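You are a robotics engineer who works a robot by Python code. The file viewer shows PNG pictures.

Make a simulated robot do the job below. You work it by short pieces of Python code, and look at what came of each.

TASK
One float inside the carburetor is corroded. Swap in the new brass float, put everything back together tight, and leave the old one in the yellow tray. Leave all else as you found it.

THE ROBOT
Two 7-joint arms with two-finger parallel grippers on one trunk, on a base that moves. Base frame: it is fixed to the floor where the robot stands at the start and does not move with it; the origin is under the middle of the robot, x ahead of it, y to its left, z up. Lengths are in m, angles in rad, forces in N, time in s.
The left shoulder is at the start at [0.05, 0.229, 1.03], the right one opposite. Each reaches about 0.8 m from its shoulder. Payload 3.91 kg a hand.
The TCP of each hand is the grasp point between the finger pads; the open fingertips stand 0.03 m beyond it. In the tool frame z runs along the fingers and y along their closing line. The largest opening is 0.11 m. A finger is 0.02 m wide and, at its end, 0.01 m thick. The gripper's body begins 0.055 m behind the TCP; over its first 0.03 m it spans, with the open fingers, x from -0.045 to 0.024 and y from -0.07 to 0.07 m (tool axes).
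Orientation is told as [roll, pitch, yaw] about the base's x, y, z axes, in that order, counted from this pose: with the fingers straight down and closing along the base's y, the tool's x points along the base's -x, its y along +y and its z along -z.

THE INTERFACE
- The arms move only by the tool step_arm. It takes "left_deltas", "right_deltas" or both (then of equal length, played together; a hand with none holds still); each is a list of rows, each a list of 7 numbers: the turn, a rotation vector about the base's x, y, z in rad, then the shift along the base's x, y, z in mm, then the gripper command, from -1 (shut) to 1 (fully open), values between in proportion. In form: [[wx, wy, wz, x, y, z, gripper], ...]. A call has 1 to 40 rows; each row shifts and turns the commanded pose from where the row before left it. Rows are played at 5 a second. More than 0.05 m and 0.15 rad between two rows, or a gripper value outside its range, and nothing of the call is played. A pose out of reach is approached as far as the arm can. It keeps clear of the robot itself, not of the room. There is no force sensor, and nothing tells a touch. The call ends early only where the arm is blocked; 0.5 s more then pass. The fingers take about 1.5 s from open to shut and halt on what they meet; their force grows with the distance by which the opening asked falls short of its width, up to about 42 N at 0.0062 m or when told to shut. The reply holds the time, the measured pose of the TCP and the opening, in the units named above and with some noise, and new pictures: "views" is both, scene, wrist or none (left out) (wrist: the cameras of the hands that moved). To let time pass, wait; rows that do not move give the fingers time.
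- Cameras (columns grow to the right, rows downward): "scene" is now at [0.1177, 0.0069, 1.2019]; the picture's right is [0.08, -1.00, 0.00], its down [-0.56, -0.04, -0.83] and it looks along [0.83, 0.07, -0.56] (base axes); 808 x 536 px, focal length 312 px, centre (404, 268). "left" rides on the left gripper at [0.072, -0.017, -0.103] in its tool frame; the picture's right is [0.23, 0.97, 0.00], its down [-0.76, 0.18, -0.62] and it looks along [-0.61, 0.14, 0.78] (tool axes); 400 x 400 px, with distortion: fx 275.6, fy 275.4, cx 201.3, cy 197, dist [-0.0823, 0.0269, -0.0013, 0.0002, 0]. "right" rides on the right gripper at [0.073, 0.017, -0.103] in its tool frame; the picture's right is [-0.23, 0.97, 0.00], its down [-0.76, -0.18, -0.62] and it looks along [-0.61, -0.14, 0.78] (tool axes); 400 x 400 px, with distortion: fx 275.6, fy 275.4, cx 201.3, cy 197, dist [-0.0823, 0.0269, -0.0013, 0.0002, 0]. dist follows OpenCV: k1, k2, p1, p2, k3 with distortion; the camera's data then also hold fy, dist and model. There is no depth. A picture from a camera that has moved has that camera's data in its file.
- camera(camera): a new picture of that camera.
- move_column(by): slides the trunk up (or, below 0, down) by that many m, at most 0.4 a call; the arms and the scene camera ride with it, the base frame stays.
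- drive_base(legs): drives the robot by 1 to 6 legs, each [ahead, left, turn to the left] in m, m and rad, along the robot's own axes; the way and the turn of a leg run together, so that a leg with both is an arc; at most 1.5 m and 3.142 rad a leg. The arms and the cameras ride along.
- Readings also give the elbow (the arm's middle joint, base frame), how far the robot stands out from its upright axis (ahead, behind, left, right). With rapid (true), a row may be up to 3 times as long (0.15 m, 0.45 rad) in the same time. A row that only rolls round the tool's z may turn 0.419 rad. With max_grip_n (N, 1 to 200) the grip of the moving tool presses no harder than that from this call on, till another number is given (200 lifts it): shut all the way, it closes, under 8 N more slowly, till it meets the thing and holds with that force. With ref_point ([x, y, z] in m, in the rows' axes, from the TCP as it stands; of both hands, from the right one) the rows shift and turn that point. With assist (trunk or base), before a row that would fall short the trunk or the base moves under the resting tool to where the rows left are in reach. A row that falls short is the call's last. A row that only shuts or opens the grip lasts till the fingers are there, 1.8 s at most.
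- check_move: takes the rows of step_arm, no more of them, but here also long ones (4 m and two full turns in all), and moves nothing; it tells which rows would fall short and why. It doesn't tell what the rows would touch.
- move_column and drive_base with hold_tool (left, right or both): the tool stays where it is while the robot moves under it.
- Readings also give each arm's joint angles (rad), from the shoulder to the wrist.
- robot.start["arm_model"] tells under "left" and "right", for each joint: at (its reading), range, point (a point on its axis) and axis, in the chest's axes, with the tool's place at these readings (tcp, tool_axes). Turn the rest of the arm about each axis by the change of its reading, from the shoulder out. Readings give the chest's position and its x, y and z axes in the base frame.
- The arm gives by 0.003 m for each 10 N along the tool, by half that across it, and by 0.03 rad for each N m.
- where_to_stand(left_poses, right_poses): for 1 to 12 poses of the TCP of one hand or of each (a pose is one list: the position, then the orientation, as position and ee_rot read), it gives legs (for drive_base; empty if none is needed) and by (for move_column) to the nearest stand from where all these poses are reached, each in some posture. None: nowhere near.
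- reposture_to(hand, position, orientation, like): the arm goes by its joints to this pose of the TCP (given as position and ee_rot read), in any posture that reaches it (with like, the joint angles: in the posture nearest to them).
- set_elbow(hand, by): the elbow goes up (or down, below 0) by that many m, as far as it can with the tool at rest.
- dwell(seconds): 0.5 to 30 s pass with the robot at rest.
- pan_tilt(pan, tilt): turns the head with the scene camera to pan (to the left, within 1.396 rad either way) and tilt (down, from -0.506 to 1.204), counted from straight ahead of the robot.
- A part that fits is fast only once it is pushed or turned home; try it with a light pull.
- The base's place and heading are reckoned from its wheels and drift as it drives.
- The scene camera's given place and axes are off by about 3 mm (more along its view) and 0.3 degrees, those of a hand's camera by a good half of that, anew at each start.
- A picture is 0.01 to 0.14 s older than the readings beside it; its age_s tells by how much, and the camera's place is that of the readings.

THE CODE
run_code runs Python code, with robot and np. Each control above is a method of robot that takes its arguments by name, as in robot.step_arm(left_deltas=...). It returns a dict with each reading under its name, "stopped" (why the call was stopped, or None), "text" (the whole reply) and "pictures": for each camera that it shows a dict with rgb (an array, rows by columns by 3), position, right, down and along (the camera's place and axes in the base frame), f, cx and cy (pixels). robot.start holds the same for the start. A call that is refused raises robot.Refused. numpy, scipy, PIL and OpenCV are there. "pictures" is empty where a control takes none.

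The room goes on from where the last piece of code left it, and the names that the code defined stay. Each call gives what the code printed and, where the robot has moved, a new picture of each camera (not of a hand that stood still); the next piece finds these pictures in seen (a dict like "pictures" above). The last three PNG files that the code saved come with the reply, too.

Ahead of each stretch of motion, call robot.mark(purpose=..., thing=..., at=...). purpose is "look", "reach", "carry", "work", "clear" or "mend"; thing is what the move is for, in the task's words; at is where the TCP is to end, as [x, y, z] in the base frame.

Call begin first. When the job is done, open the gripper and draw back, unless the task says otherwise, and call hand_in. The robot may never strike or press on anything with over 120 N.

Request:
begin()

```text
The code runs in /workdir/runs/start0.
clock: 0.0
left_position: [0.431, 0.1844, 1.0367]
left_ee_rot: [0.0, -0.001, 0.0]
left_width: 0.11
left_joint angles: [1.806, 0.703, -1.246, 1.707, 1.838, -2.011, 1.094]
left_elbow: [0.2888, 0.4139, 1.0936]
right_position: [0.2435, -0.4076, 0.9863]
right_ee_rot: [0.0, 0.001, 0.001]
right_width: 0.1099
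right_joint angles: [0.834, 2.04, -0.469, 2.239, -1.068, 1.688, -2.738]
right_elbow: [-0.0361, -0.5112, 1.1312]
trunk travel left (down, up): [-0.25, 0.253]
robot x, y, heading: [-0.0001, -0.0008, 0.001]
stands out: [0.477, 0.295, 0.485, 0.58]
chest position: [0.0007, 0.0014, 1.03]
chest axes: [[1.0, 0.0, 0.0], [0.0, 1.0, 0.0], [0.0, 0.0, 1.0]]
head pan, tilt: [0.079, 0.592]
at 0 s; pictures: scene, right, left
```

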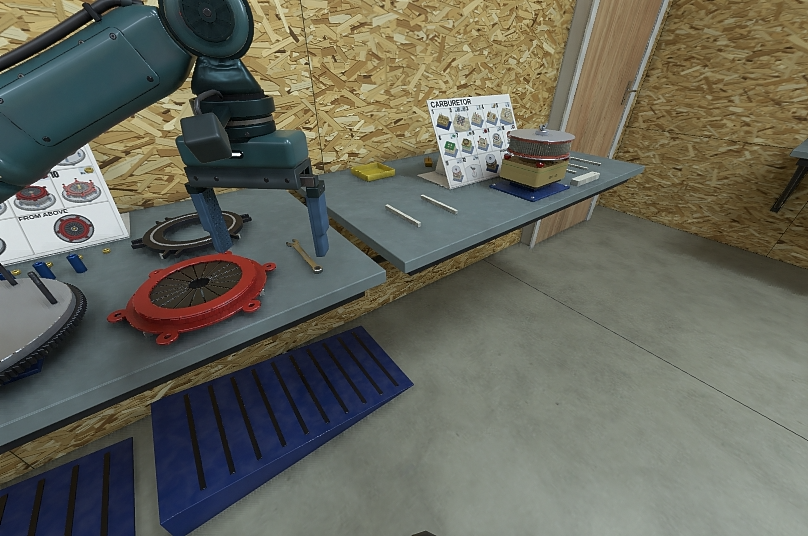

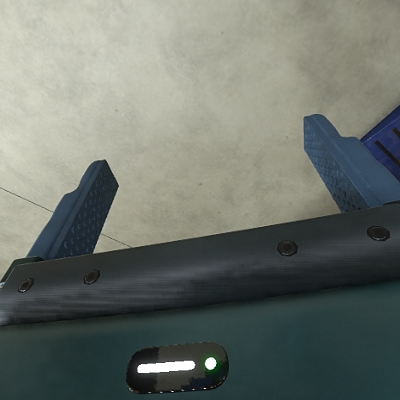

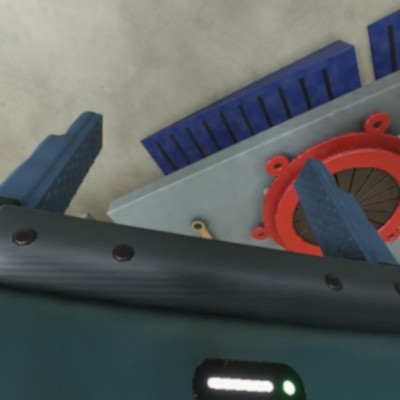

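```python
import numpy as np, cv2, json
from PIL import Image
s=robot.start
print({k:v for k,v in s.items() if k not in('pictures','text')})
p=s['pictures']['scene']
print({k:v for k,v in p.items() if k!='rgb'})
im=Image.fromarray(p['rgb'])
im.crop((330,70,660,290)).resize((1320,880),Image.LANCZOS).save('a.png')
```

```text
{'stopped': None, 'clock': 0.0, 'left_position': [0.431, 0.1844, 1.0367], 'left_ee_rot': [0.0, -0.001, 0.0], 'left_width': 0.11, 'left_joint angles': [1.806, 0.703, -1.246, 1.707, 1.838, -2.011, 1.094], 'left_elbow': [0.2888, 0.4139, 1.0936], 'right_position': [0.2435, -0.4076, 0.9863], 'right_ee_rot': [0.0, 0.001, 0.001], 'right_width': 0.1099, 'right_joint angles': [0.834, 2.04, -0.469, 2.239, -1.068, 1.688, -2.738], 'right_elbow': [-0.0361, -0.5112, 1.1312], 'trunk travel left (down, up)': [-0.25, 0.253], 'robot x, y, heading': [-0.0001, -0.0008, 0.001], 'stands out': [0.477, 0.295, 0.485, 0.58], 'chest position': [0.0007, 0.0014, 1.03], 'chest axes': [[1.0, 0.0, 0.0], [0.0, 1.0, 0.0], [0.0, 0.0, 1.0]], 'head pan, tilt': [0.079, 0.592], 'arm_model': {'left': {'at': [1.80711, 0.70424, -1.24582, 1.70746, 1.83836, -2.0101, 1.09432], 'range': [[-1.15192, 2.96706], [-0.40143, 2.56563], [-2.56563, 2.56563], [0.03491, 2.51327], [-2.86234, 2.86234], [-2.00713, 2.00713], [-3.00197, 3.00197]], 'point': [[0.05, 0.1646, 0.0], [0.05, 0.229, 0.0], [0.1189, 0.2892, 0.0166], [0.2901, 0.4153, 0.0644], [0.3462, 0.349, 0.11], [0.431, 0.185, 0.1968], [0.431, 0.185, 0.1418]], 'axis': [[0.0, -1.0, 0.0], [-0.2341, 0.0, 0.9722], [-0.741, -0.6474, -0.1784], [0.4228, -0.2434, -0.8729], [-0.416, 0.8037, -0.4255], [-0.8883, -0.4594, 0.0007], [0.0005, 0.0006, 1.0]], 'slides': [False, False, False, False, False, False, False], 'tcp': [0.4309, 0.1849, 0.0068], 'tool_axes': [[-1.0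, -0.0008, 0.0005], [-0.0008, 1.0, -0.0006], [-0.0005, -0.0006, -1.0]]}, 'right': {'at': [0.83392, 2.04064, -0.46967, 2.23856, -1.06832, 1.68861, -2.7379], 'range': [[-1.15192, 2.96706], [-0.40143, 2.56563], [-2.56563, 2.56563], [0.03491, 2.51327], [-2.86234, 2.86234], [-2.00713, 2.00713], [-3.00197, 3.00197]], 'point': [[0.05, -0.1646, 0.0], [0.05, -0.229, 0.0], [0.0188, -0.3119, 0.0283], [-0.036, -0.5095, 0.1021], [0.0575, -0.4885, 0.1229], [0.2437, -0.4087, 0.1468], [0.2438, -0.4088, 0.0918]], 'axis': [[0.0, -1.0, 0.0], [-0.672, 0.0, -0.7405], [-0.3353, -0.8916, 0.3043], [-0.2846, 0.4037, 0.8695], [0.9128, 0.3911, 0.1171], [-0.3936, 0.9193, -0.0018], [0.0003, -0.0018, -1.0]], 'slides': [False, False, False, False, False, False, False], 'tcp': [0.2438, -0.409, -0.0432], 'tool_axes': [[-1.0, -0.0009, -0.0003], [-0.0009, 1.0, -0.0018], [0.0003, -0.0018, -1.0]]}}}
{'position': array([0.1177, 0.0069, 1.2019]), 'right': array([ 0.0783, -0.9969,  0.    ]), 'down': array([-0.5555, -0.0436, -0.8304]), 'along': array([ 0.8278,  0.065 , -0.5572]), 'f': 312.3, 'cx': 404.0, 'cy': 268.0, 'age_s': 0.022}
at 0 s; pictures: a.png
```

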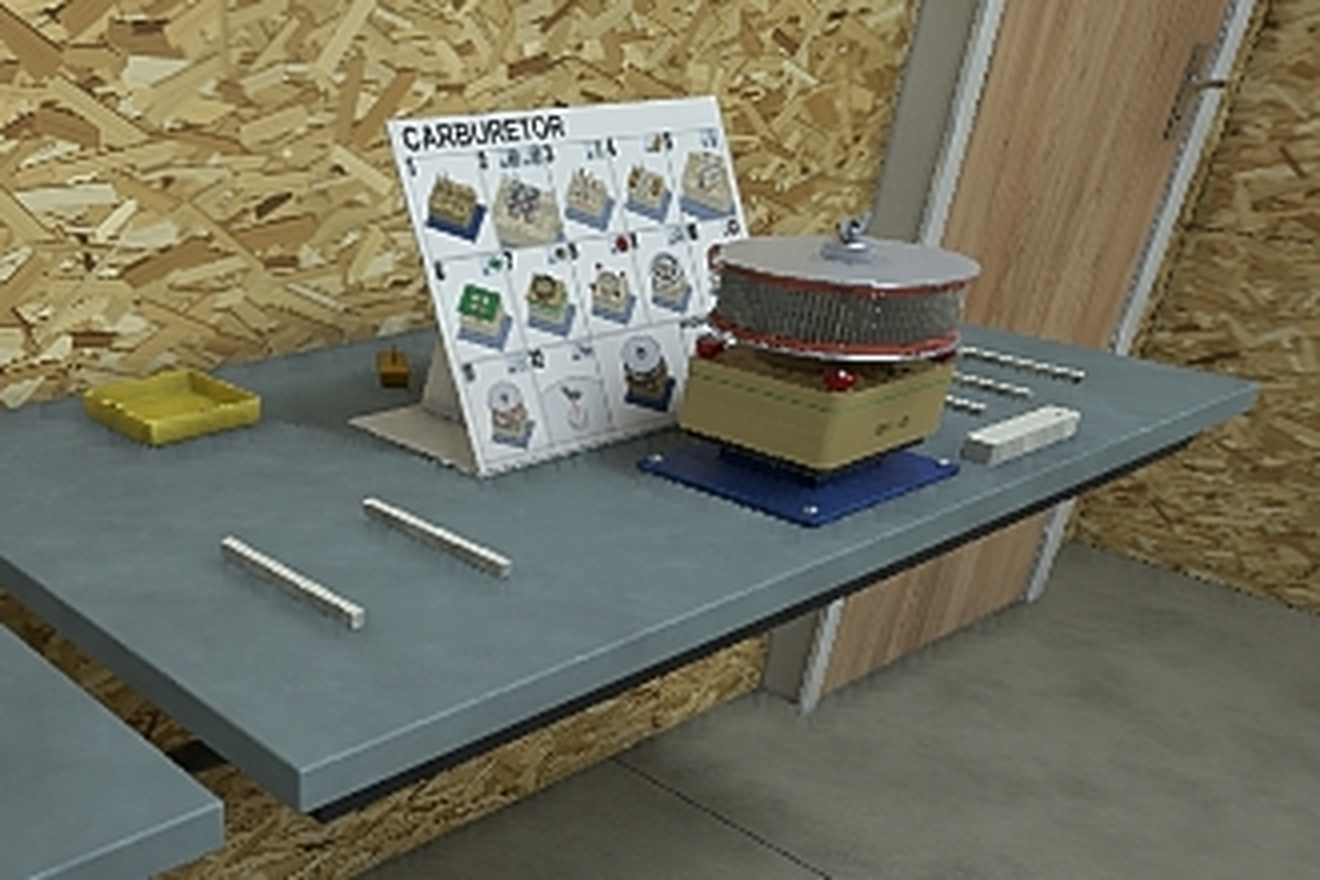

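```python
from scipy.spatial.transform import Rotation as Rot
def ray(p,u,v):
    if 'dist' in p and p['dist'] is not None:
        K=np.array([[p['f'],0,p['cx']],[0,p.get('fy',p['f']),p['cy']],[0,0,1]])
        x,y=cv2.undistortPoints(np.array([[[u,v]]],float),K,np.array(p['dist'],float))[0,0]
    else:
        x,y=(u-p['cx'])/p['f'],(v-p['cy'])/p['f']
    d=np.array(p['along'])+x*np.array(p['right'])+y*np.array(p['down'])
    return np.array(p['position']),d/np.linalg.norm(d)
def onz(p,u,v,z):
    o,d=ray(p,u,v); return o+d*(z-o[2])/d[2]
def tri(*obs):
    A=np.zeros((3,3));b=np.zeros(3);R=[]
    for p,u,v in obs:
        o,d=ray(p,u,v);M=np.eye(3)-np.outer(d,d);A+=M;b+=M@o;R.append((o,M))
    x=np.linalg.solve(A,b)
    return x,[round(float(np.linalg.norm(M@(x-o))),4) for o,M in R]
def proj(p,X):
    X=np.atleast_2d(X)-np.array(p['position'])
    c=np.stack([X@p['right'],X@p['down'],X@p['along']],1)
    K=np.array([[p['f'],0,p['cx']],[0,p.get('fy',p['f']),p['cy']],[0,0,1]])
    d=np.array(p['dist'],float) if p.get('dist') is not None else np.zeros(5)
    return cv2.projectPoints(c,np.zeros(3),np.zeros(3),K,d)[0][:,0]
def crop(p,box,name='a.png',k=4,grid=20):
    from PIL import ImageDraw
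    im=Image.fromarray(p['rgb']).crop(box).resize((int((box[2]-box[0])*k),int((box[3]-box[1])*k)),Image.LANCZOS)
    if grid:
        d=ImageDraw.Draw(im)
        for u in range(-(-box[0]//grid)*grid,box[2],grid):
            x=(u+.5-box[0])*k; d.line([(x,0),(x,8)],fill=(255,255,0)); d.text((x+2,8),str(u),fill=(255,255,0))
        for v in range(-(-box[1]//grid)*grid,box[3],grid):
            y=(v+.5-box[1])*k; d.line([(0,y),(8,y)],fill=(255,255,0)); d.text((10,y-4),str(v),fill=(255,255,0))
    im.save(name)
np.set_printoptions(precision=4,suppress=True,linewidth=150)
S=s['pictures']['scene'];L=s['pictures']['left']
print({k:v for k,v in L.items() if k!='rgb'})
print(tri((S,386,270),(L,110,205)))
print(tri((S,317,268),(L,198,226)))
print(tri((S,167,338),(L,376,123)))
for z in (0.8,0.85):
  print(z)
  for n,uv in dict(c1=(405,263),c2=(645,166),carbfront=(534,201),cl=(490,186),cr=(570,187),tray=(373,174),flt=(428,165),back=(325,176),card=(450,189)).items(): print(n,onz(S,*uv,z))
```

```text
{'position': array([0.3585, 0.1671, 1.1405]), 'right': array([-0.2288,  0.9735,  0.0001]), 'down': array([0.762 , 0.179 , 0.6223]), 'along': array([ 0.6058,  0.1424, -0.7828]), 'f': 275.6, 'cx': 201.3, 'cy': 197.0, 'fy': 275.4, 'dist': array([-0.0823,  0.0269, -0.0013,  0.0002,  0.    ]), 'model': 'radial', 'age_s': 0.05}
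(array([0.6509, 0.0905, 0.8302]), [0.006, 0.006])
(array([0.6503, 0.2318, 0.835 ]), [0.0016, 0.0016])
(array([0.436 , 0.4046, 0.8345]), [0.0028, 0.0028])
0.8
c1 [0.7361 0.0531 0.8   ]
c2 [ 1.6209 -0.9629  0.8   ]
carbfront [ 1.1563 -0.3543  0.8   ]
cl [ 1.297  -0.2278  0.8   ]
cr [ 1.3093 -0.5264  0.8   ]
tray [1.409  0.2385 0.8   ]
flt [1.5604 0.0108 0.8   ]
back [1.367  0.4312 0.8   ]
card [ 1.2521 -0.0751  0.8   ]
0.85
c1 [0.6592 0.0473 0.85  ]
c2 [ 1.4339 -0.8422  0.85  ]
carbfront [ 1.0271 -0.3093  0.85  ]
cl [ 1.1503 -0.1986  0.85  ]
cr [ 1.1611 -0.4601  0.85  ]
tray [1.2484 0.2097 0.85  ]
flt [1.3809 0.0103 0.85  ]
back [1.2116 0.3784 0.85  ]
card [ 1.111  -0.0649  0.85  ]
at 0 s; pictures: none, as the robot has not moved
```

```python
def leg_to(dx,dy,th):
    if abs(th)<1e-6: return [dx,dy,th]
    V=np.array([[np.sin(th),-(1-np.cos(th))],[1-np.cos(th),np.sin(th)]])/th
    a=np.linalg.solve(V,[dx,dy]); return [float(a[0]),float(a[1]),float(th)]
lg=leg_to(0.83,-0.68,0.717);print(lg)
robot.mark(purpose="reach",thing="carburetor",at=[1.03,-0.26,1.04])
r=robot.drive_base(legs=[lg]);print(r['text'])
```

```text
[0.5503537350228026, -0.9481705901391636, 0.717]
clock: 8.7
left_position: [1.0529, -0.2623, 1.0368]
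left_ee_rot: [0.0, -0.001, 0.71]
left_width: 0.11
left_joint angles: [1.806, 0.703, -1.246, 1.707, 1.838, -2.011, 1.094]
left_elbow: [0.7956, -0.1762, 1.0936]
right_position: [1.297, -0.8341, 0.9874]
right_ee_rot: [-0.002, 0.0, 0.709]
right_width: 0.1099
right_joint angles: [0.834, 2.04, -0.469, 2.239, -1.068, 1.688, -2.738]
right_elbow: [1.1492, -1.0918, 1.1346]
trunk travel left (down, up): [-0.25, 0.253]
robot x, y, heading: [0.8461, -0.6799, 0.707]
stands out: [0.477, 0.295, 0.485, 0.58]
chest position: [0.846, -0.6839, 1.0304]
chest axes: [[0.7589, 0.6512, 0.0], [-0.6512, 0.7589, -0.0002], [-0.0001, 0.0002, 1.0]]
head pan, tilt: [0.079, 0.592]
cut short: leg 1
at 9 s; pictures: scene, right, left
```

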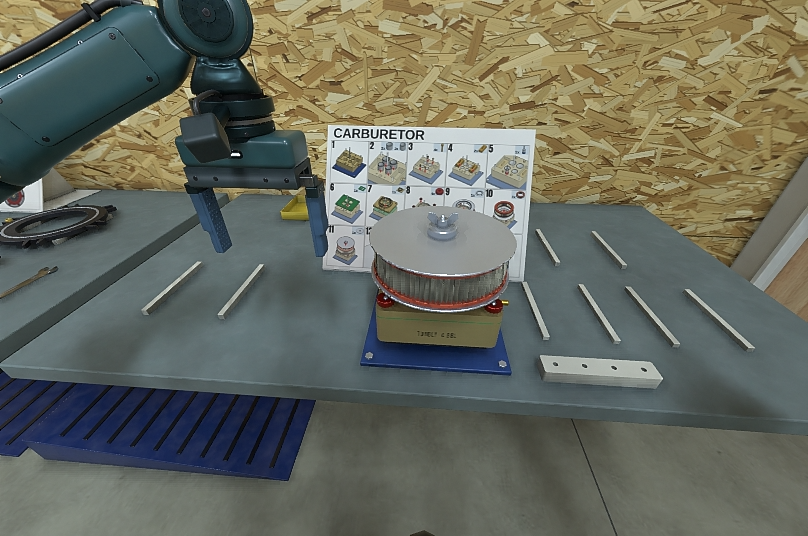

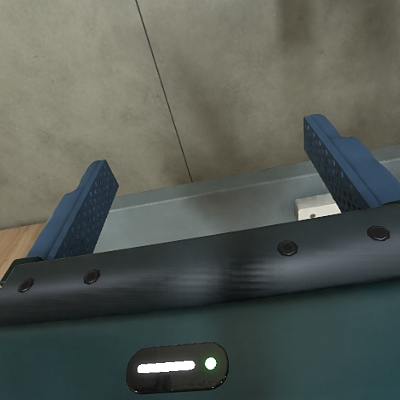

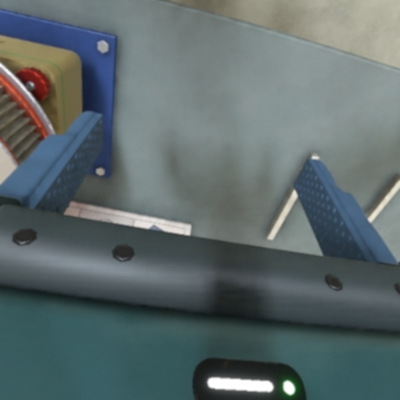

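```python
print(r['stopped'], [k for k in r])
print(r.get('cut short'))
S=seen['scene'];L=seen['left'];Rr=seen['right']
print({k:v for k,v in S.items() if k!='rgb'})
crop(S,(315,115,545,290),'a.png',6,0)
crop(S,(340,190,560,390),'b.png',5)
crop(S,(500,200,790,410),'c.png',4)
```

```text
None ['stopped', 'text', 'clock', 'left_position', 'left_ee_rot', 'left_width', 'left_joint angles', 'left_elbow', 'right_position', 'right_ee_rot', 'right_width', 'right_joint angles', 'right_elbow', 'trunk travel left (down, up)', 'robot x, y, heading', 'stands out', 'chest position', 'chest axes', 'head pan, tilt', 'cut short', 'pictures']
leg 1
{'position': array([ 0.9309, -0.601 ,  1.2019]), 'right': array([ 0.7086, -0.7056,  0.0002]), 'down': array([-0.3931, -0.395 , -0.8304]), 'along': array([ 0.586 ,  0.5883, -0.5572]), 'f': 312.3, 'cx': 404.0, 'cy': 268.0, 'age_s': 0.05}
at 9 s; pictures: a.png, b.png, c.png
```

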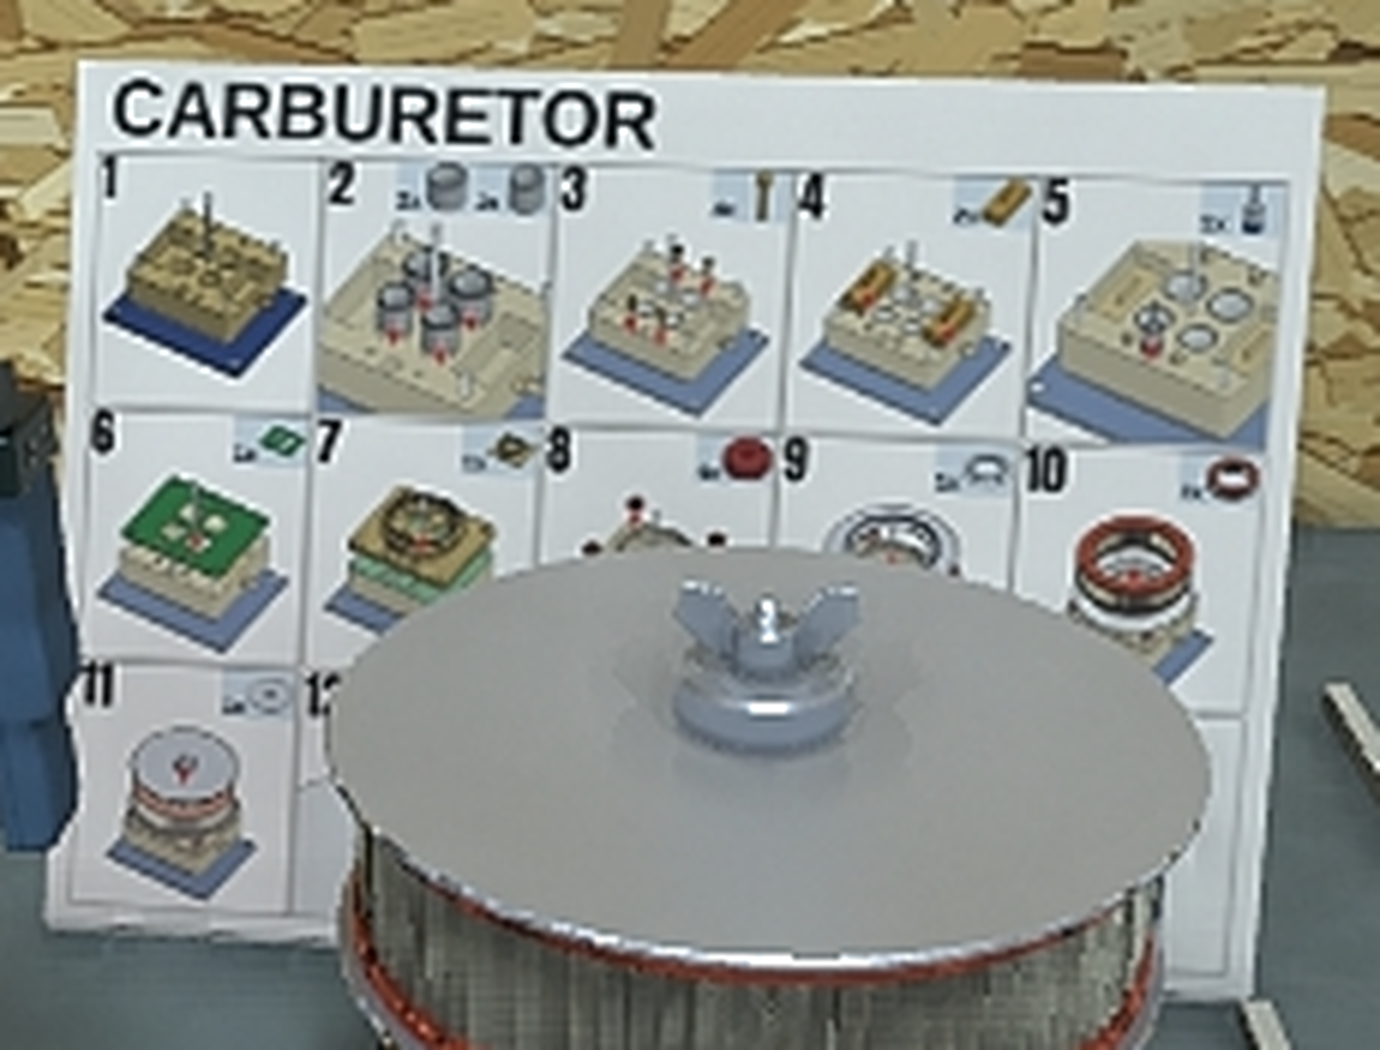

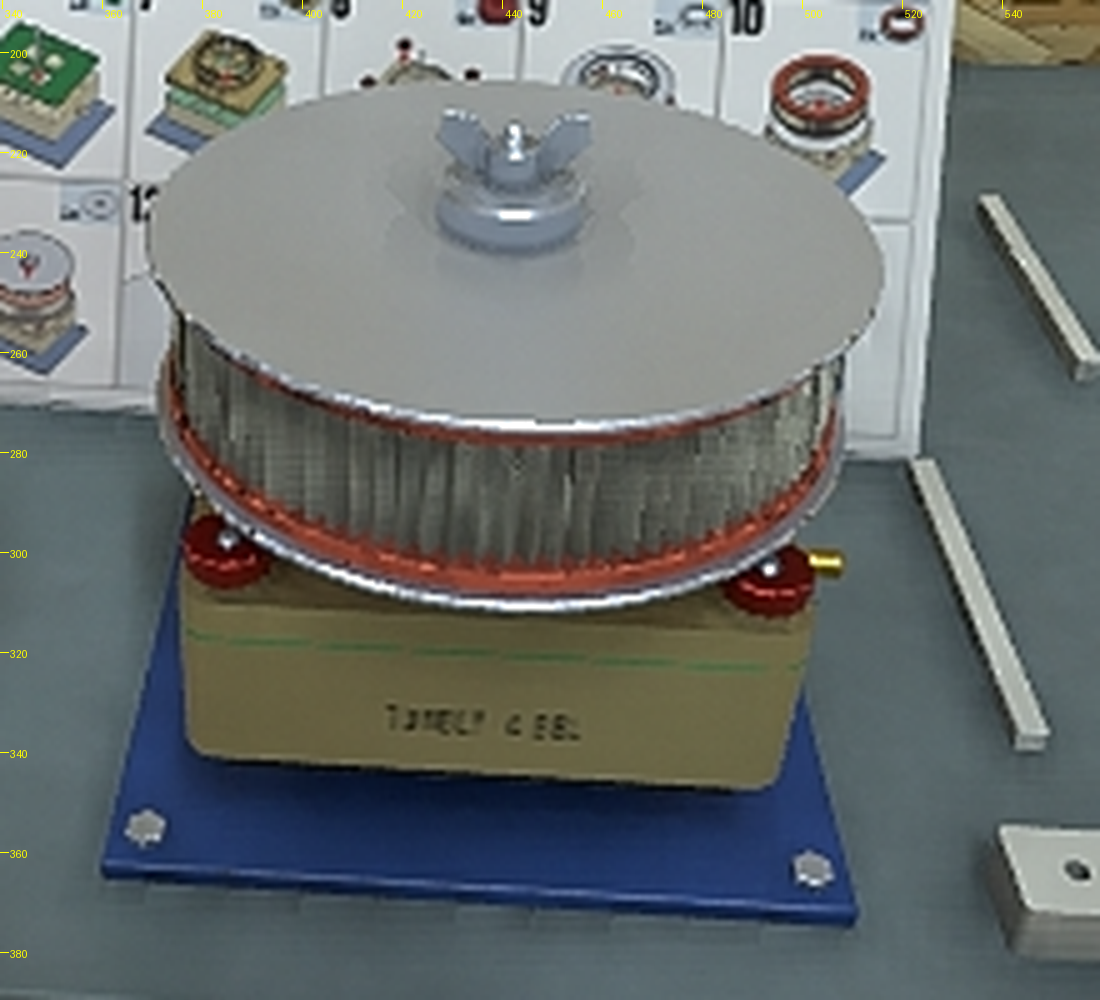

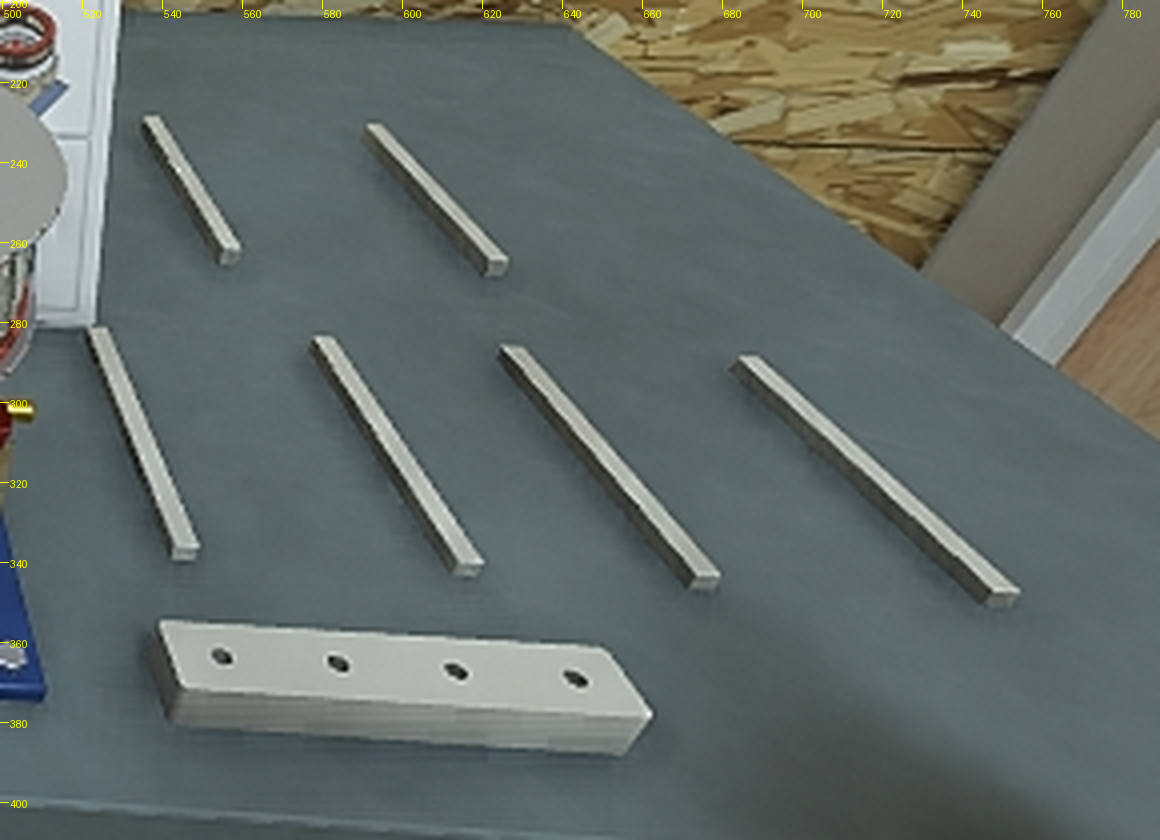

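```python
crop(L,(0,0,200,260),'a.png',5)
print(tri((S,368.6,355),(L,102.5,46)))
print(tri((S,384.5,297),(L,31,85)))
print(tri((S,222,314),(L,315,157)))
print(tri((S,262,265),(L,271,237)))
print(tri((S,360,361.5),(L,117,34)))
S0=s['pictures']['scene']
print(tri((S,442.3,215),(S0,543,125.5)))
print(tri((S,368.6,355),(S0,532.5,197.5)))
print(tri((S,502,363),(S0,566,185.5)))
for n,uv in dict(e1=(1,365),e2=(807,422),bl=(360,363),br=(511,373)).items(): print(n,onz(S,*uv,0.83))
```

```text
(array([ 1.1166, -0.3409,  0.8345]), [0.0011, 0.0011])
(array([ 1.1442, -0.3498,  0.9345]), [0.0002, 0.0002])
(array([ 0.9945, -0.0892,  0.8319]), [0.0011, 0.0011])
(array([1.1095, 0.0063, 0.8365]), [0.0006, 0.0006])
(array([ 1.0993, -0.34  ,  0.8325]), [0.0005, 0.0005])
(array([ 1.249 , -0.3565,  1.022 ]), [0.0008, 0.0008])
(array([ 1.1201, -0.3344,  0.8256]), [0.0002, 0.0002])
(array([ 1.2524, -0.4857,  0.8241]), [0.0002, 0.0002])
e1 [0.7254 0.0267 0.83  ]
e2 [ 1.4337 -0.8     0.83  ]
bl [ 1.0992 -0.3404  0.83  ]
br [ 1.2407 -0.506   0.83  ]
at 9 s; pictures: a.png
```

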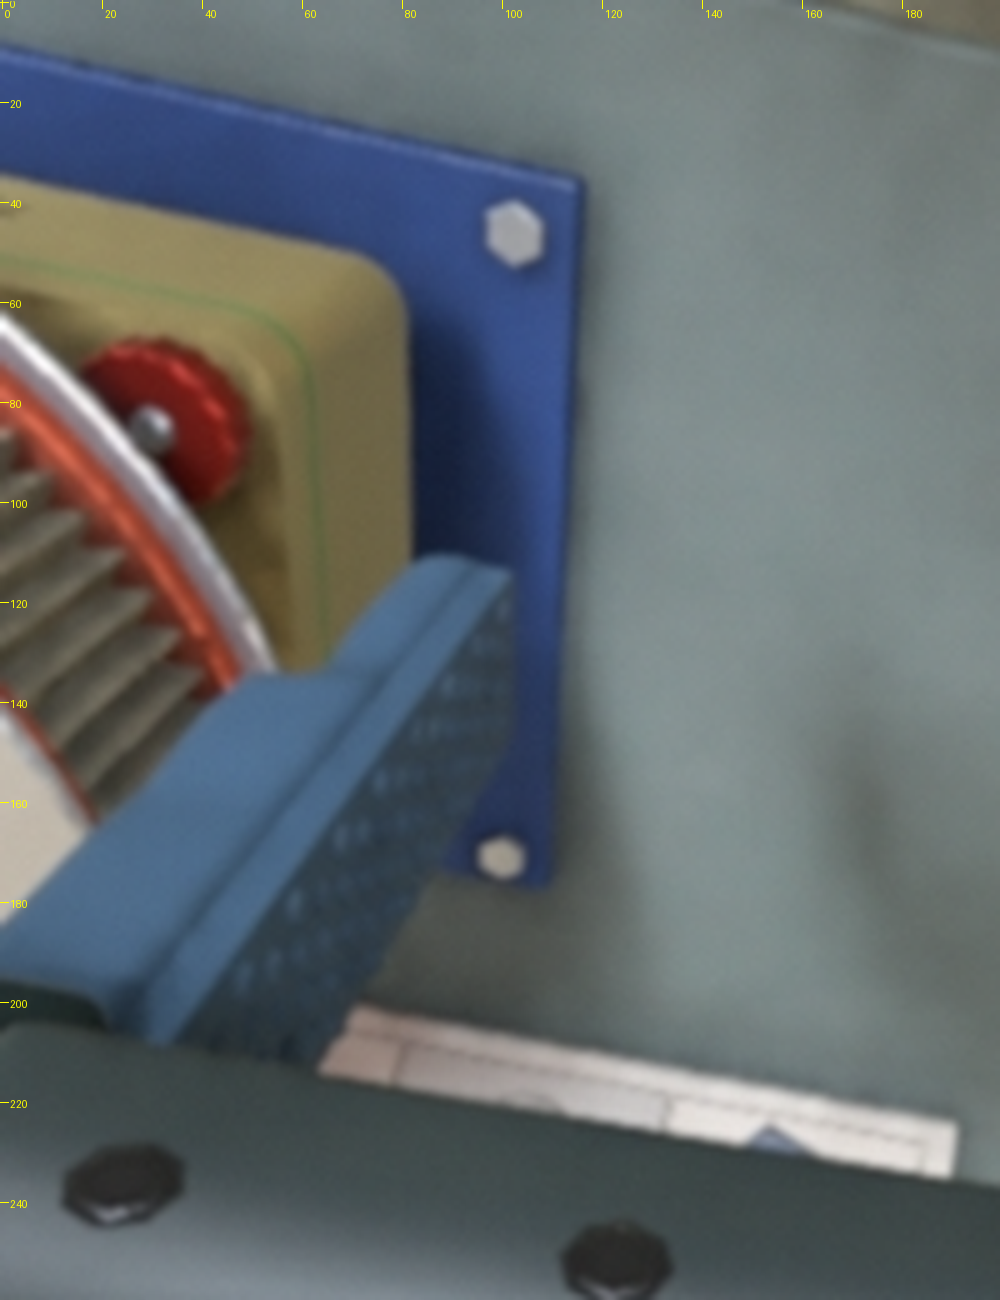

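```python
TH=0.707; O=np.array([0.8461,-0.6799,0.0]); RW=Rot.from_euler('z',TH).as_matrix()
def toW(x): return RW.T@(np.array(x,float)-O)
def toB(x): return RW@np.array(x,float)+O
def camW(p):
    q=dict(p); q['position']=toW(p['position'])
    for k in('right','down','along'): q[k]=RW.T@np.array(p[k])
    return q
def grab(c): 
    r=robot.camera(camera=c); return camW(r['pictures'][c])
def avg(c,n=6):
    ps=[grab(c) for _ in range(n)]; q=dict(ps[0])
    q['rgb']=np.mean([p['rgb'] for p in ps],0).round().astype(np.uint8)
    for k in('position','right','down','along'): q[k]=np.mean([p[k] for p in ps],0)
    return q
def circ(c,r,n=90):
    a=np.linspace(0,2*np.pi,n); return np.stack([c[0]+r*np.cos(a),c[1]+r*np.sin(a),np.full(n,c[2])],1)
def show(p,box,name,k=4,curves=(),pts=(),grid=20,gain=1):
    from PIL import ImageDraw
    q=dict(p)
    if gain!=1: q['rgb']=(255*(p['rgb']/255.)**(1/gain)).astype(np.uint8)
    crop(q,box,name,k,grid); im=Image.open(name); d=ImageDraw.Draw(im)
    f=lambda X:[((u+.5-box[0])*k,(v+.5-box[1])*k) for u,v in proj(p,np.array(X,float))]
    for c in curves: d.line(f(c),fill=(0,255,255),width=1)
    for P in pts:
        (x,y),=f([P]); d.line([(x-6,y),(x+6,y)],fill=(255,0,255)); d.line([(x,y-6),(x,y+6)],fill=(255,0,255))
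    im.save(name)
from scipy.optimize import least_squares
def fitcirc(obs,x0,fix={}):
    # obs: list of (cam,[(u,v),...]); x=(cx,cy,z,r)
    free=[i for i in range(4) if i not in fix]
    def full(y):
        x=np.array(x0,float); x[free]=y
        for i,v in fix.items(): x[i]=v
        return x
    def res(y):
        x=full(y); return [ (np.linalg.norm(onz(p,u,v,x[2])[:2]-x[:2])-x[3])*1000 for p,uv in obs for u,v in uv]
    o=least_squares(res,np.array(x0,float)[free]); return full(o.x),np.round(o.fun,2)
S1=avg('scene');L1=avg('left');S0w=camW(S0)
b=lambda x,y:(340+x/5-.5,190+y/5-.5)
lidpts=[b(147,240),b(884,272),b(515,82),b(540,420),b(300,380),b(250,132),b(780,148),b(770,383)]
print(fitcirc([(S1,lidpts),(L1,[(0,142),(17,165)])],[.5,0,1,.09]))
print('stud',tri((S1,442.3,215),(S0w,543,125.5)))
zt=0.825
for n,uv in dict(bl=(360,365),br=(511,375),cardl=(322.5,268),cardr=(523,281),e1=(1,365),e2=(807,422),far=(641,205),tray1=(281,219),).items(): print(n,onz(S1,*uv,zt))
for n,uv in dict(L1f=(146,310),L1b=(199,263),L2f=(221,314),L2b=(262,265),R1f=(545.5,336),R1b=(523.5,281),R2f=(616.5,340),R2b=(580,283.5),R3f=(676,343),R3b=(627,286),R4f=(750,347),R4b=(686,288),B1f=(557,261),B1b=(537,228),B2f=(623.5,264),B2b=(593,230)).items(): print(n,onz(S1,*uv,zt+.008))
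for n,uv in dict(h1=(554.5,363),h2=(583.5,365),h3=(613,367),h4=(643,369),c1=(539,354.5),c2=(544.5,371),c3=(662,378),c4=(650,361)).items(): print(n,onz(S1,*uv,zt+.02))
print(onz(S1,543,380,zt),onz(S1,655,388,zt))
print('tray',[onz(S0w,*uv,zt) for uv in[(368,181),(395,175),(352,176)]],'float',onz(S0w,428,167,zt))
print('nut',tri((S1,384.5,297),(L1,31,85)))
print('card top',tri((S1,328,125),(S0w,427,100)),tri((S1,536,129),(S0w,509,94)))
show(S1,(400,195,490,250),'a.png',12,grid=10)
```

```text
(array([ 0.5152, -0.0167,  0.9947,  0.1007]), array([ 2.41,  1.14,  0.81, -1.5 ,  0.57, -3.2 ,  0.27, -1.22,  1.01, -0.28]))
stud (array([ 0.5165, -0.0158,  1.022 ]), [0.0008, 0.0008])
bl [0.4134 0.0942 0.825 ]
br [ 0.4135 -0.1251  0.825 ]
cardl [0.6613 0.2259 0.825 ]
cardr [ 0.6477 -0.1958  0.825 ]
e1 [0.3706 0.6238 0.825 ]
e2 [ 0.3722 -0.4794  0.825 ]
far [ 1.084  -0.6537  0.825 ]
tray1 [0.8953 0.4165 0.825 ]
L1f [0.4943 0.4924 0.833 ]
L1b [0.6472 0.4943 0.833 ]
L2f [0.495  0.3545 0.833 ]
L2b [0.6506 0.3543 0.833 ]
R1f [ 0.4873 -0.1924  0.833 ]
R1b [ 0.6365 -0.1925  0.833 ]
R2f [ 0.4875 -0.3016  0.833 ]
R2b [ 0.637  -0.3017  0.833 ]
R3f [ 0.4885 -0.3912  0.833 ]
R3b [ 0.636  -0.3901  0.833 ]
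R4f [ 0.4891 -0.4996  0.833 ]
R4b [ 0.6385 -0.5007  0.833 ]
B1f [ 0.7183 -0.2833  0.833 ]
B1b [ 0.8794 -0.2832  0.833 ]
B2f [ 0.7175 -0.4227  0.833 ]
B2b [ 0.8793 -0.4247  0.833 ]
h1 [ 0.4232 -0.1835  0.845 ]
h2 [ 0.4229 -0.2229  0.845 ]
h3 [ 0.4226 -0.2625  0.845 ]
h4 [ 0.4225 -0.3023  0.845 ]
c1 [ 0.437  -0.1659  0.845 ]
c2 [ 0.4081 -0.1654  0.845 ]
c3 [ 0.4092 -0.3197  0.845 ]
c4 [ 0.4377 -0.3199  0.845 ]
[ 0.4086 -0.1684  0.825 ] [ 0.4078 -0.3185  0.825 ]
tray [array([0.8927, 0.4328, 0.825 ]), array([0.8929, 0.3112, 0.825 ]), array([0.9803, 0.4525, 0.825 ])] float [0.9006 0.1382 0.825 ]
nut (array([0.441 , 0.0574, 0.9345]), [0.0002, 0.0002])
card top (array([0.8203, 0.2236, 1.0843]), [0.0002, 0.0002]) (array([ 0.8169, -0.2068,  1.0823]), [0.001, 0.001])
at 9 s; pictures: a.png
```

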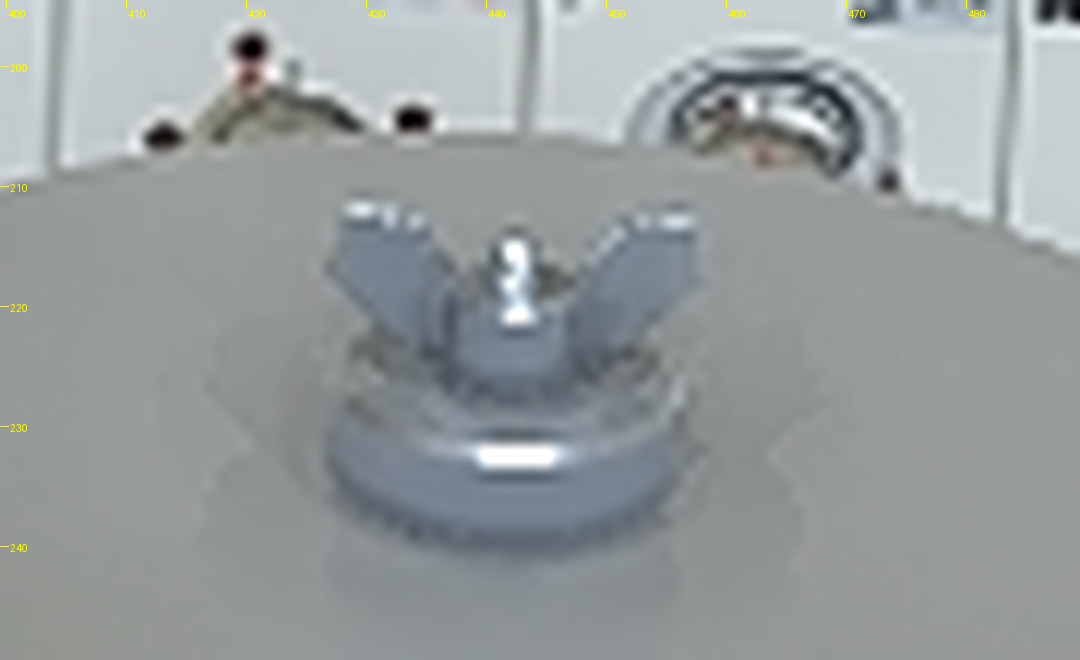

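```python
robot.mark(purpose="reach",thing="carburetor",at=toB([0.53,0.184,1.167]).tolist())
r=robot.move_column(by=0.13)
r=robot.drive_base(legs=[[0.10,0,0]]);print(r['text'])
robot.mark(purpose="look",thing="carburetor",at=r['left_position'])
r=robot.pan_tilt(pan=0.0,tilt=0.85)
S2=avg('scene');L2=avg('left');R2=avg('right')
print(S2['position'],S2['along'])
print(robot.camera(camera='scene').keys())
```

```text
clock: 12.4
left_position: [1.1288, -0.1953, 1.1679]
left_ee_rot: [0.0, 0.001, 0.71]
left_width: 0.11
left_joint angles: [1.803, 0.703, -1.241, 1.709, 1.836, -2.012, 1.096]
left_elbow: [0.8715, -0.1122, 1.2271]
right_position: [1.3741, -0.7682, 1.1161]
right_ee_rot: [-0.002, 0.0, 0.709]
right_width: 0.1099
right_joint angles: [0.836, 2.04, -0.471, 2.239, -1.068, 1.689, -2.737]
right_elbow: [1.2268, -1.0285, 1.2632]
trunk travel left (down, up): [-0.38, 0.123]
robot x, y, heading: [0.9188, -0.6168, 0.716]
stands out: [0.477, 0.295, 0.485, 0.58]
chest position: [0.9218, -0.6188, 1.1605]
chest axes: [[0.7584, 0.6518, -0.0005], [-0.6518, 0.7584, 0.0], [0.0004, 0.0004, 1.0]]
head pan, tilt: [0.079, 0.592]
[ 0.2056 -0.0019  1.3104] [ 0.6603  0.0029 -0.751 ]
dict_keys(['stopped', 'text', 'taken', 'pictures'])
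at 14 s; pictures: scene, right, left
```

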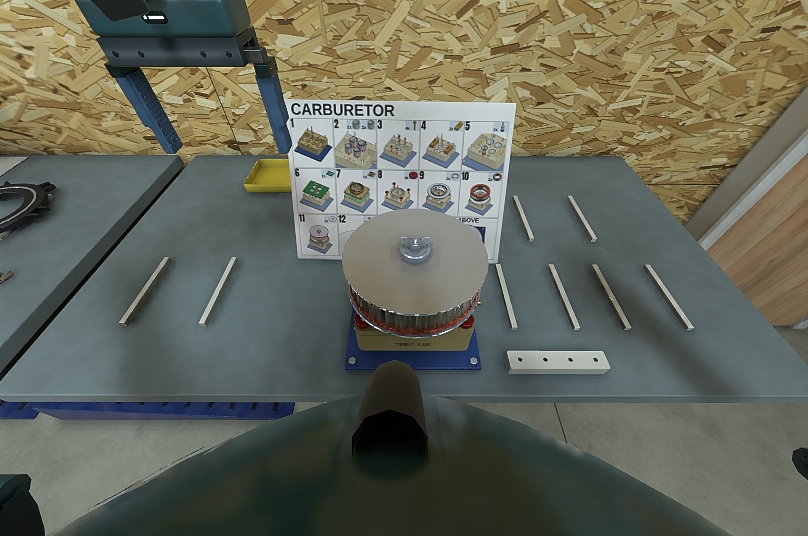

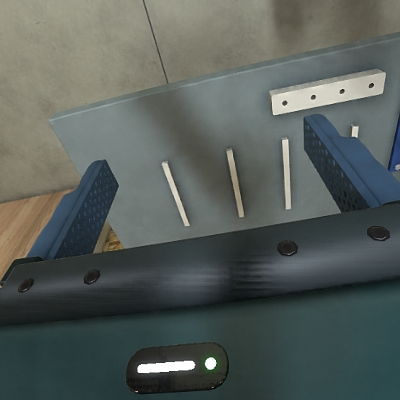

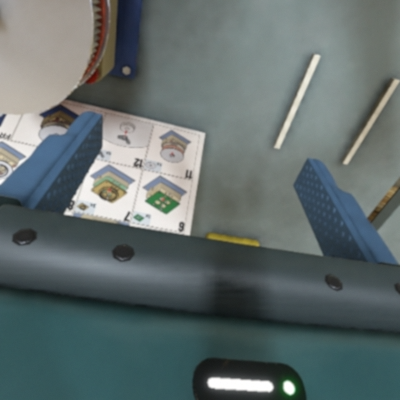

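```python
show(S2,(330,195,500,380),'a.png',6,grid=10)
show(S2,(385,220,445,275),'b.png',16,grid=5)
show(L2,(0,0,220,240),'c.png',5)
R0=np.diag([-1.,1,-1])
last=r
def Rof(rpy): return Rot.from_euler('xyz',rpy).as_matrix()@R0
def meas(h,r=None):
    r=r or last
    return toW(r[h+'_position']), RW.T@Rof(r[h+'_ee_rot'])
def yawof(R): 
    M=R@R0; return np.arctan2(M[1,0],M[0,0])
AM=s['arm_model']
def fk(h,q,r=None):
    r=r or last
    m=AM[h]; T=np.eye(4); pts=[]
    for i in range(7):
        Rm=Rot.from_rotvec(np.array(m['axis'][i])/np.linalg.norm(m['axis'][i])*(q[i]-m['at'][i])).as_matrix(); p=np.array(m['point'][i])
        pts.append(T[:3,:3]@p+T[:3,3])
        A=np.eye(4);A[:3,:3]=Rm;A[:3,3]=p-Rm@p; T=T@A
    C=np.array(r['chest axes']).T; c=np.array(r['chest position'])
    P=T[:3,:3]@np.array(m['tcp'])+T[:3,3]; R=T[:3,:3]@np.array(m['tool_axes']).T
    return toW(C@P+c), RW.T@C@R, [toW(C@p+c) for p in pts]
for h in('left','right'):
    print(meas(h)[0],yawof(meas(h)[1]),fk(h,last[h+'_joint angles'])[0])
print(robot.check_move(right_deltas=[[0,0,0,*(RW@np.array([170,390,0])),1],[0,0,-2,0,0,-70,1]])['text'])
```

```text
[0.5298 0.1849 1.1682] 0.0029999999999999706 [0.5274 0.183  1.1671]
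[ 0.3441 -0.4101  1.1163] 0.001999999999999994 [ 0.3421 -0.4108  1.1174]
every row is in reach
at 14 s; pictures: scene, a.png, b.png, c.png
```

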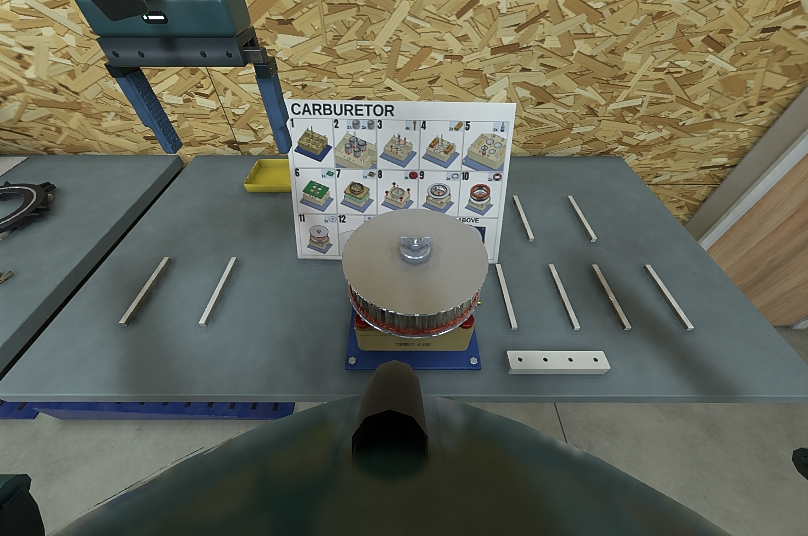

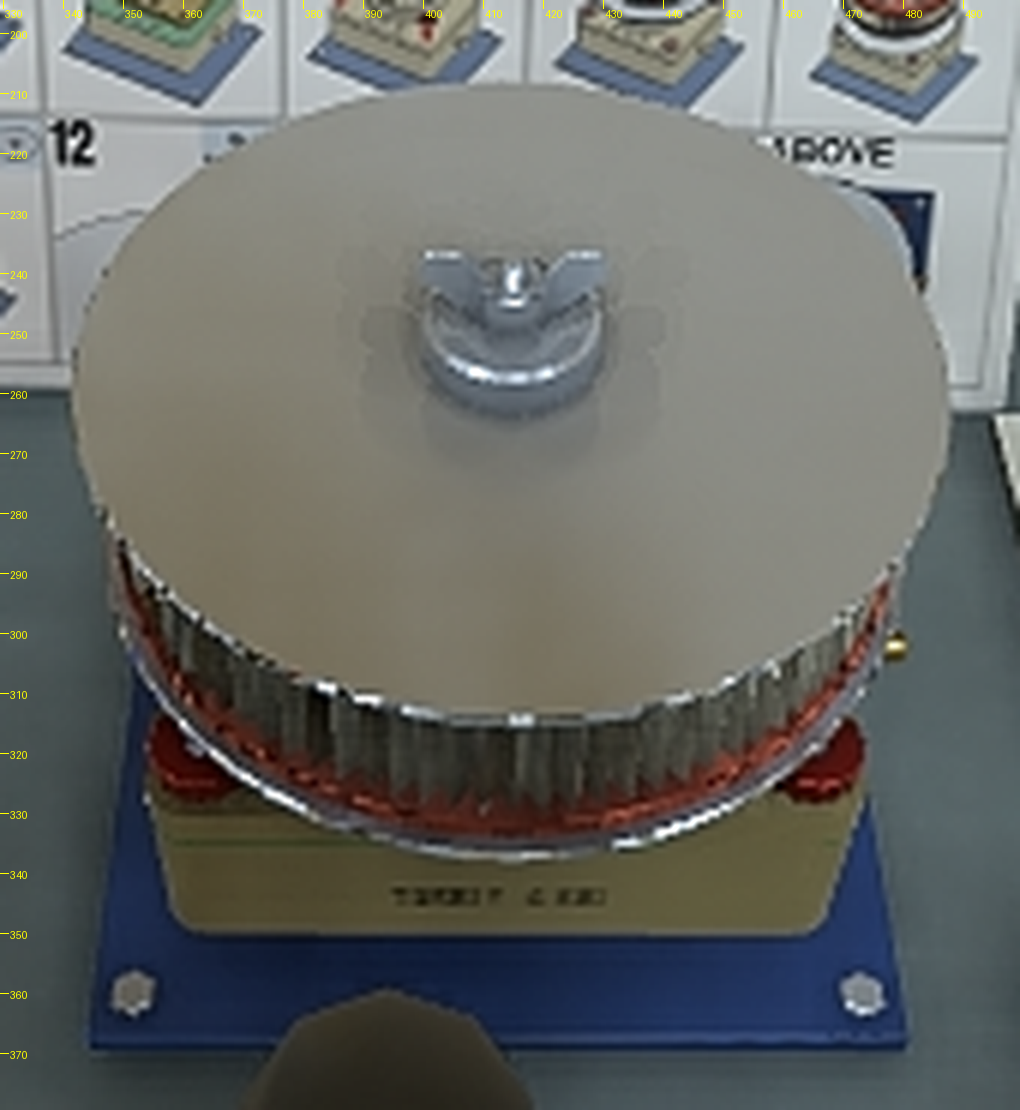

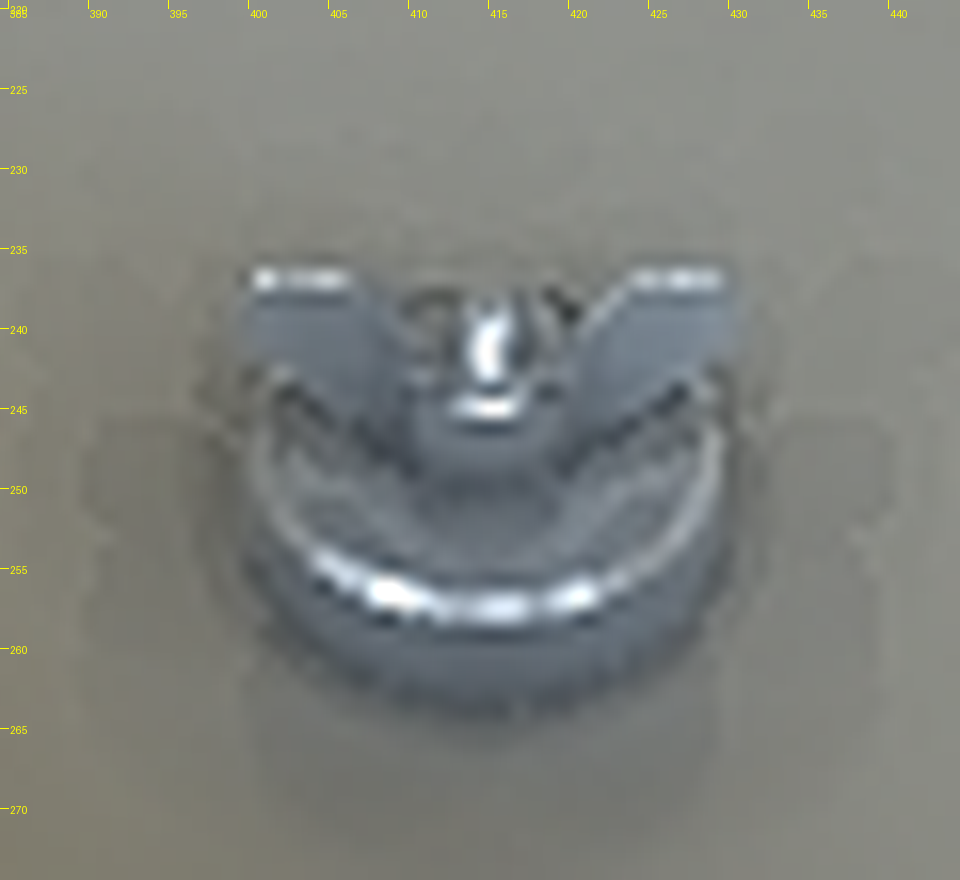

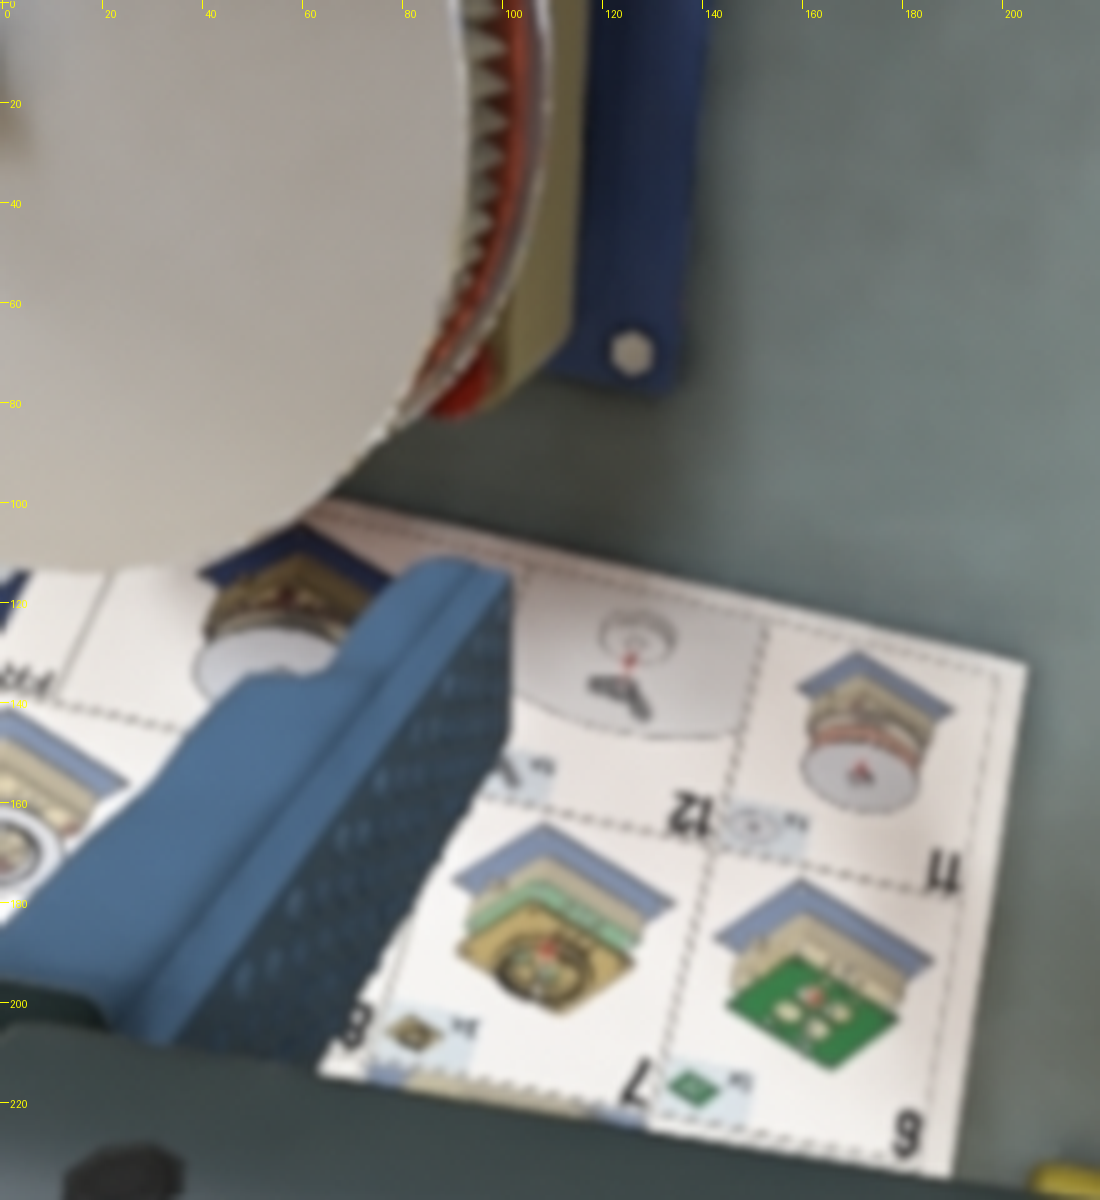

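```python
def z2(box,k): return lambda x,y:(box[0]+x/k-.5,box[1]+y/k-.5)
b2=z2((330,195),6); b3=z2((385,220),16); b1=z2((400,195),12); bl=z2((0,0),5)
print('wingL',tri((S2,*b3(262,278)),(S1,*b1(355,208))))
print('wingR',tri((S2,*b3(712,279)),(S1,*b1(685,220))))
print('stud',tri((S2,*b3(490,310)),(S1,*b1(515,240))))
print('knob front top',tri((S2,*b3(497,607)),(S1,*b1(518,455))))
print('knob front bot',tri((S2,*b3(492,705)),(S1,*b1(510,548))))
print('hub front top',tri((S2,*b3(490,407)),(S1,*b1(517,315))))
lid2=[b2(*q) for q in[(72,375),(949,390),(512,84),(520,713),(200,182),(830,182),(200,620),(830,632)]]
lidL=[bl(*q) for q in[(467,150),(440,330),(330,490),(100,570),(452,10)]]
print(fitcirc([(S2,lid2),(L2,lidL)],[.5,0,1,.1]))
print(fitcirc([(S2,lid2),(S1,lidpts)],[.5,0,1,.1]))
print('bolts',tri((S2,*b2(133,993)),(S1,*b(146,828))),tri((S2,*b2(863,993)),(S1,*b(812,870))))
def fingers(P,R,w):
    cs=[]
    for sg in(-1,1):
        y=sg*w/2
        cs.append([P+R@np.array(v) for v in[(-.01,y,-.02),(-.01,y,.03),(.01,y,.03),(.01,y,-.02)]])
        cs.append([P+R@np.array(v) for v in[(-.01,y,.03),(-.01,y+sg*.01,.03),(.01,y+sg*.01,.03),(.01,y,.03)]])
    return cs
show(R2,(0,60,400,300),'a.png',3.5,fingers(*meas('right'),.11))
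show(S2,(80,0,320,170),'b.png',5,fingers(*meas('left'),.11))
show(L2,(0,60,400,300),'c.png',3.5,fingers(*meas('left'),.11))
```

```text
wingL (array([0.5036, 0.0031, 1.0325]), [0.0004, 0.0004])
wingR (array([ 0.504 , -0.0333,  1.0322]), [0.0003, 0.0003])
stud (array([ 0.5031, -0.0151,  1.0296]), [0.0, 0.0])
knob front top (array([ 0.4872, -0.0161,  1.0112]), [0.0003, 0.0003])
knob front bot (array([ 0.4865, -0.016 ,  0.9999]), [0.0003, 0.0003])
hub front top (array([ 0.4992, -0.0155,  1.0224]), [0.0003, 0.0003])
(array([ 0.5044, -0.0161,  1.0012,  0.0989]), array([ 1.88, -0.66, -0.3 , -1.38, -1.45,  0.99,  0.9 ,  0.76, -0.35,  0.73,  0.51, -0.29, -1.34]))
(array([ 0.5059, -0.0161,  0.9996,  0.0989]), array([ 2.38, -0.15,  0.25, -0.93, -0.93,  1.54,  1.37,  1.25,  1.8 ,  0.66,  0.2 , -1.91,  0.08, -3.72, -0.25, -1.62]))
bolts (array([0.4279, 0.0837, 0.8309]), [0.0004, 0.0004]) (array([ 0.4293, -0.114 ,  0.8295]), [0.0002, 0.0002])
at 14 s; pictures: a.png, b.png, c.png
```

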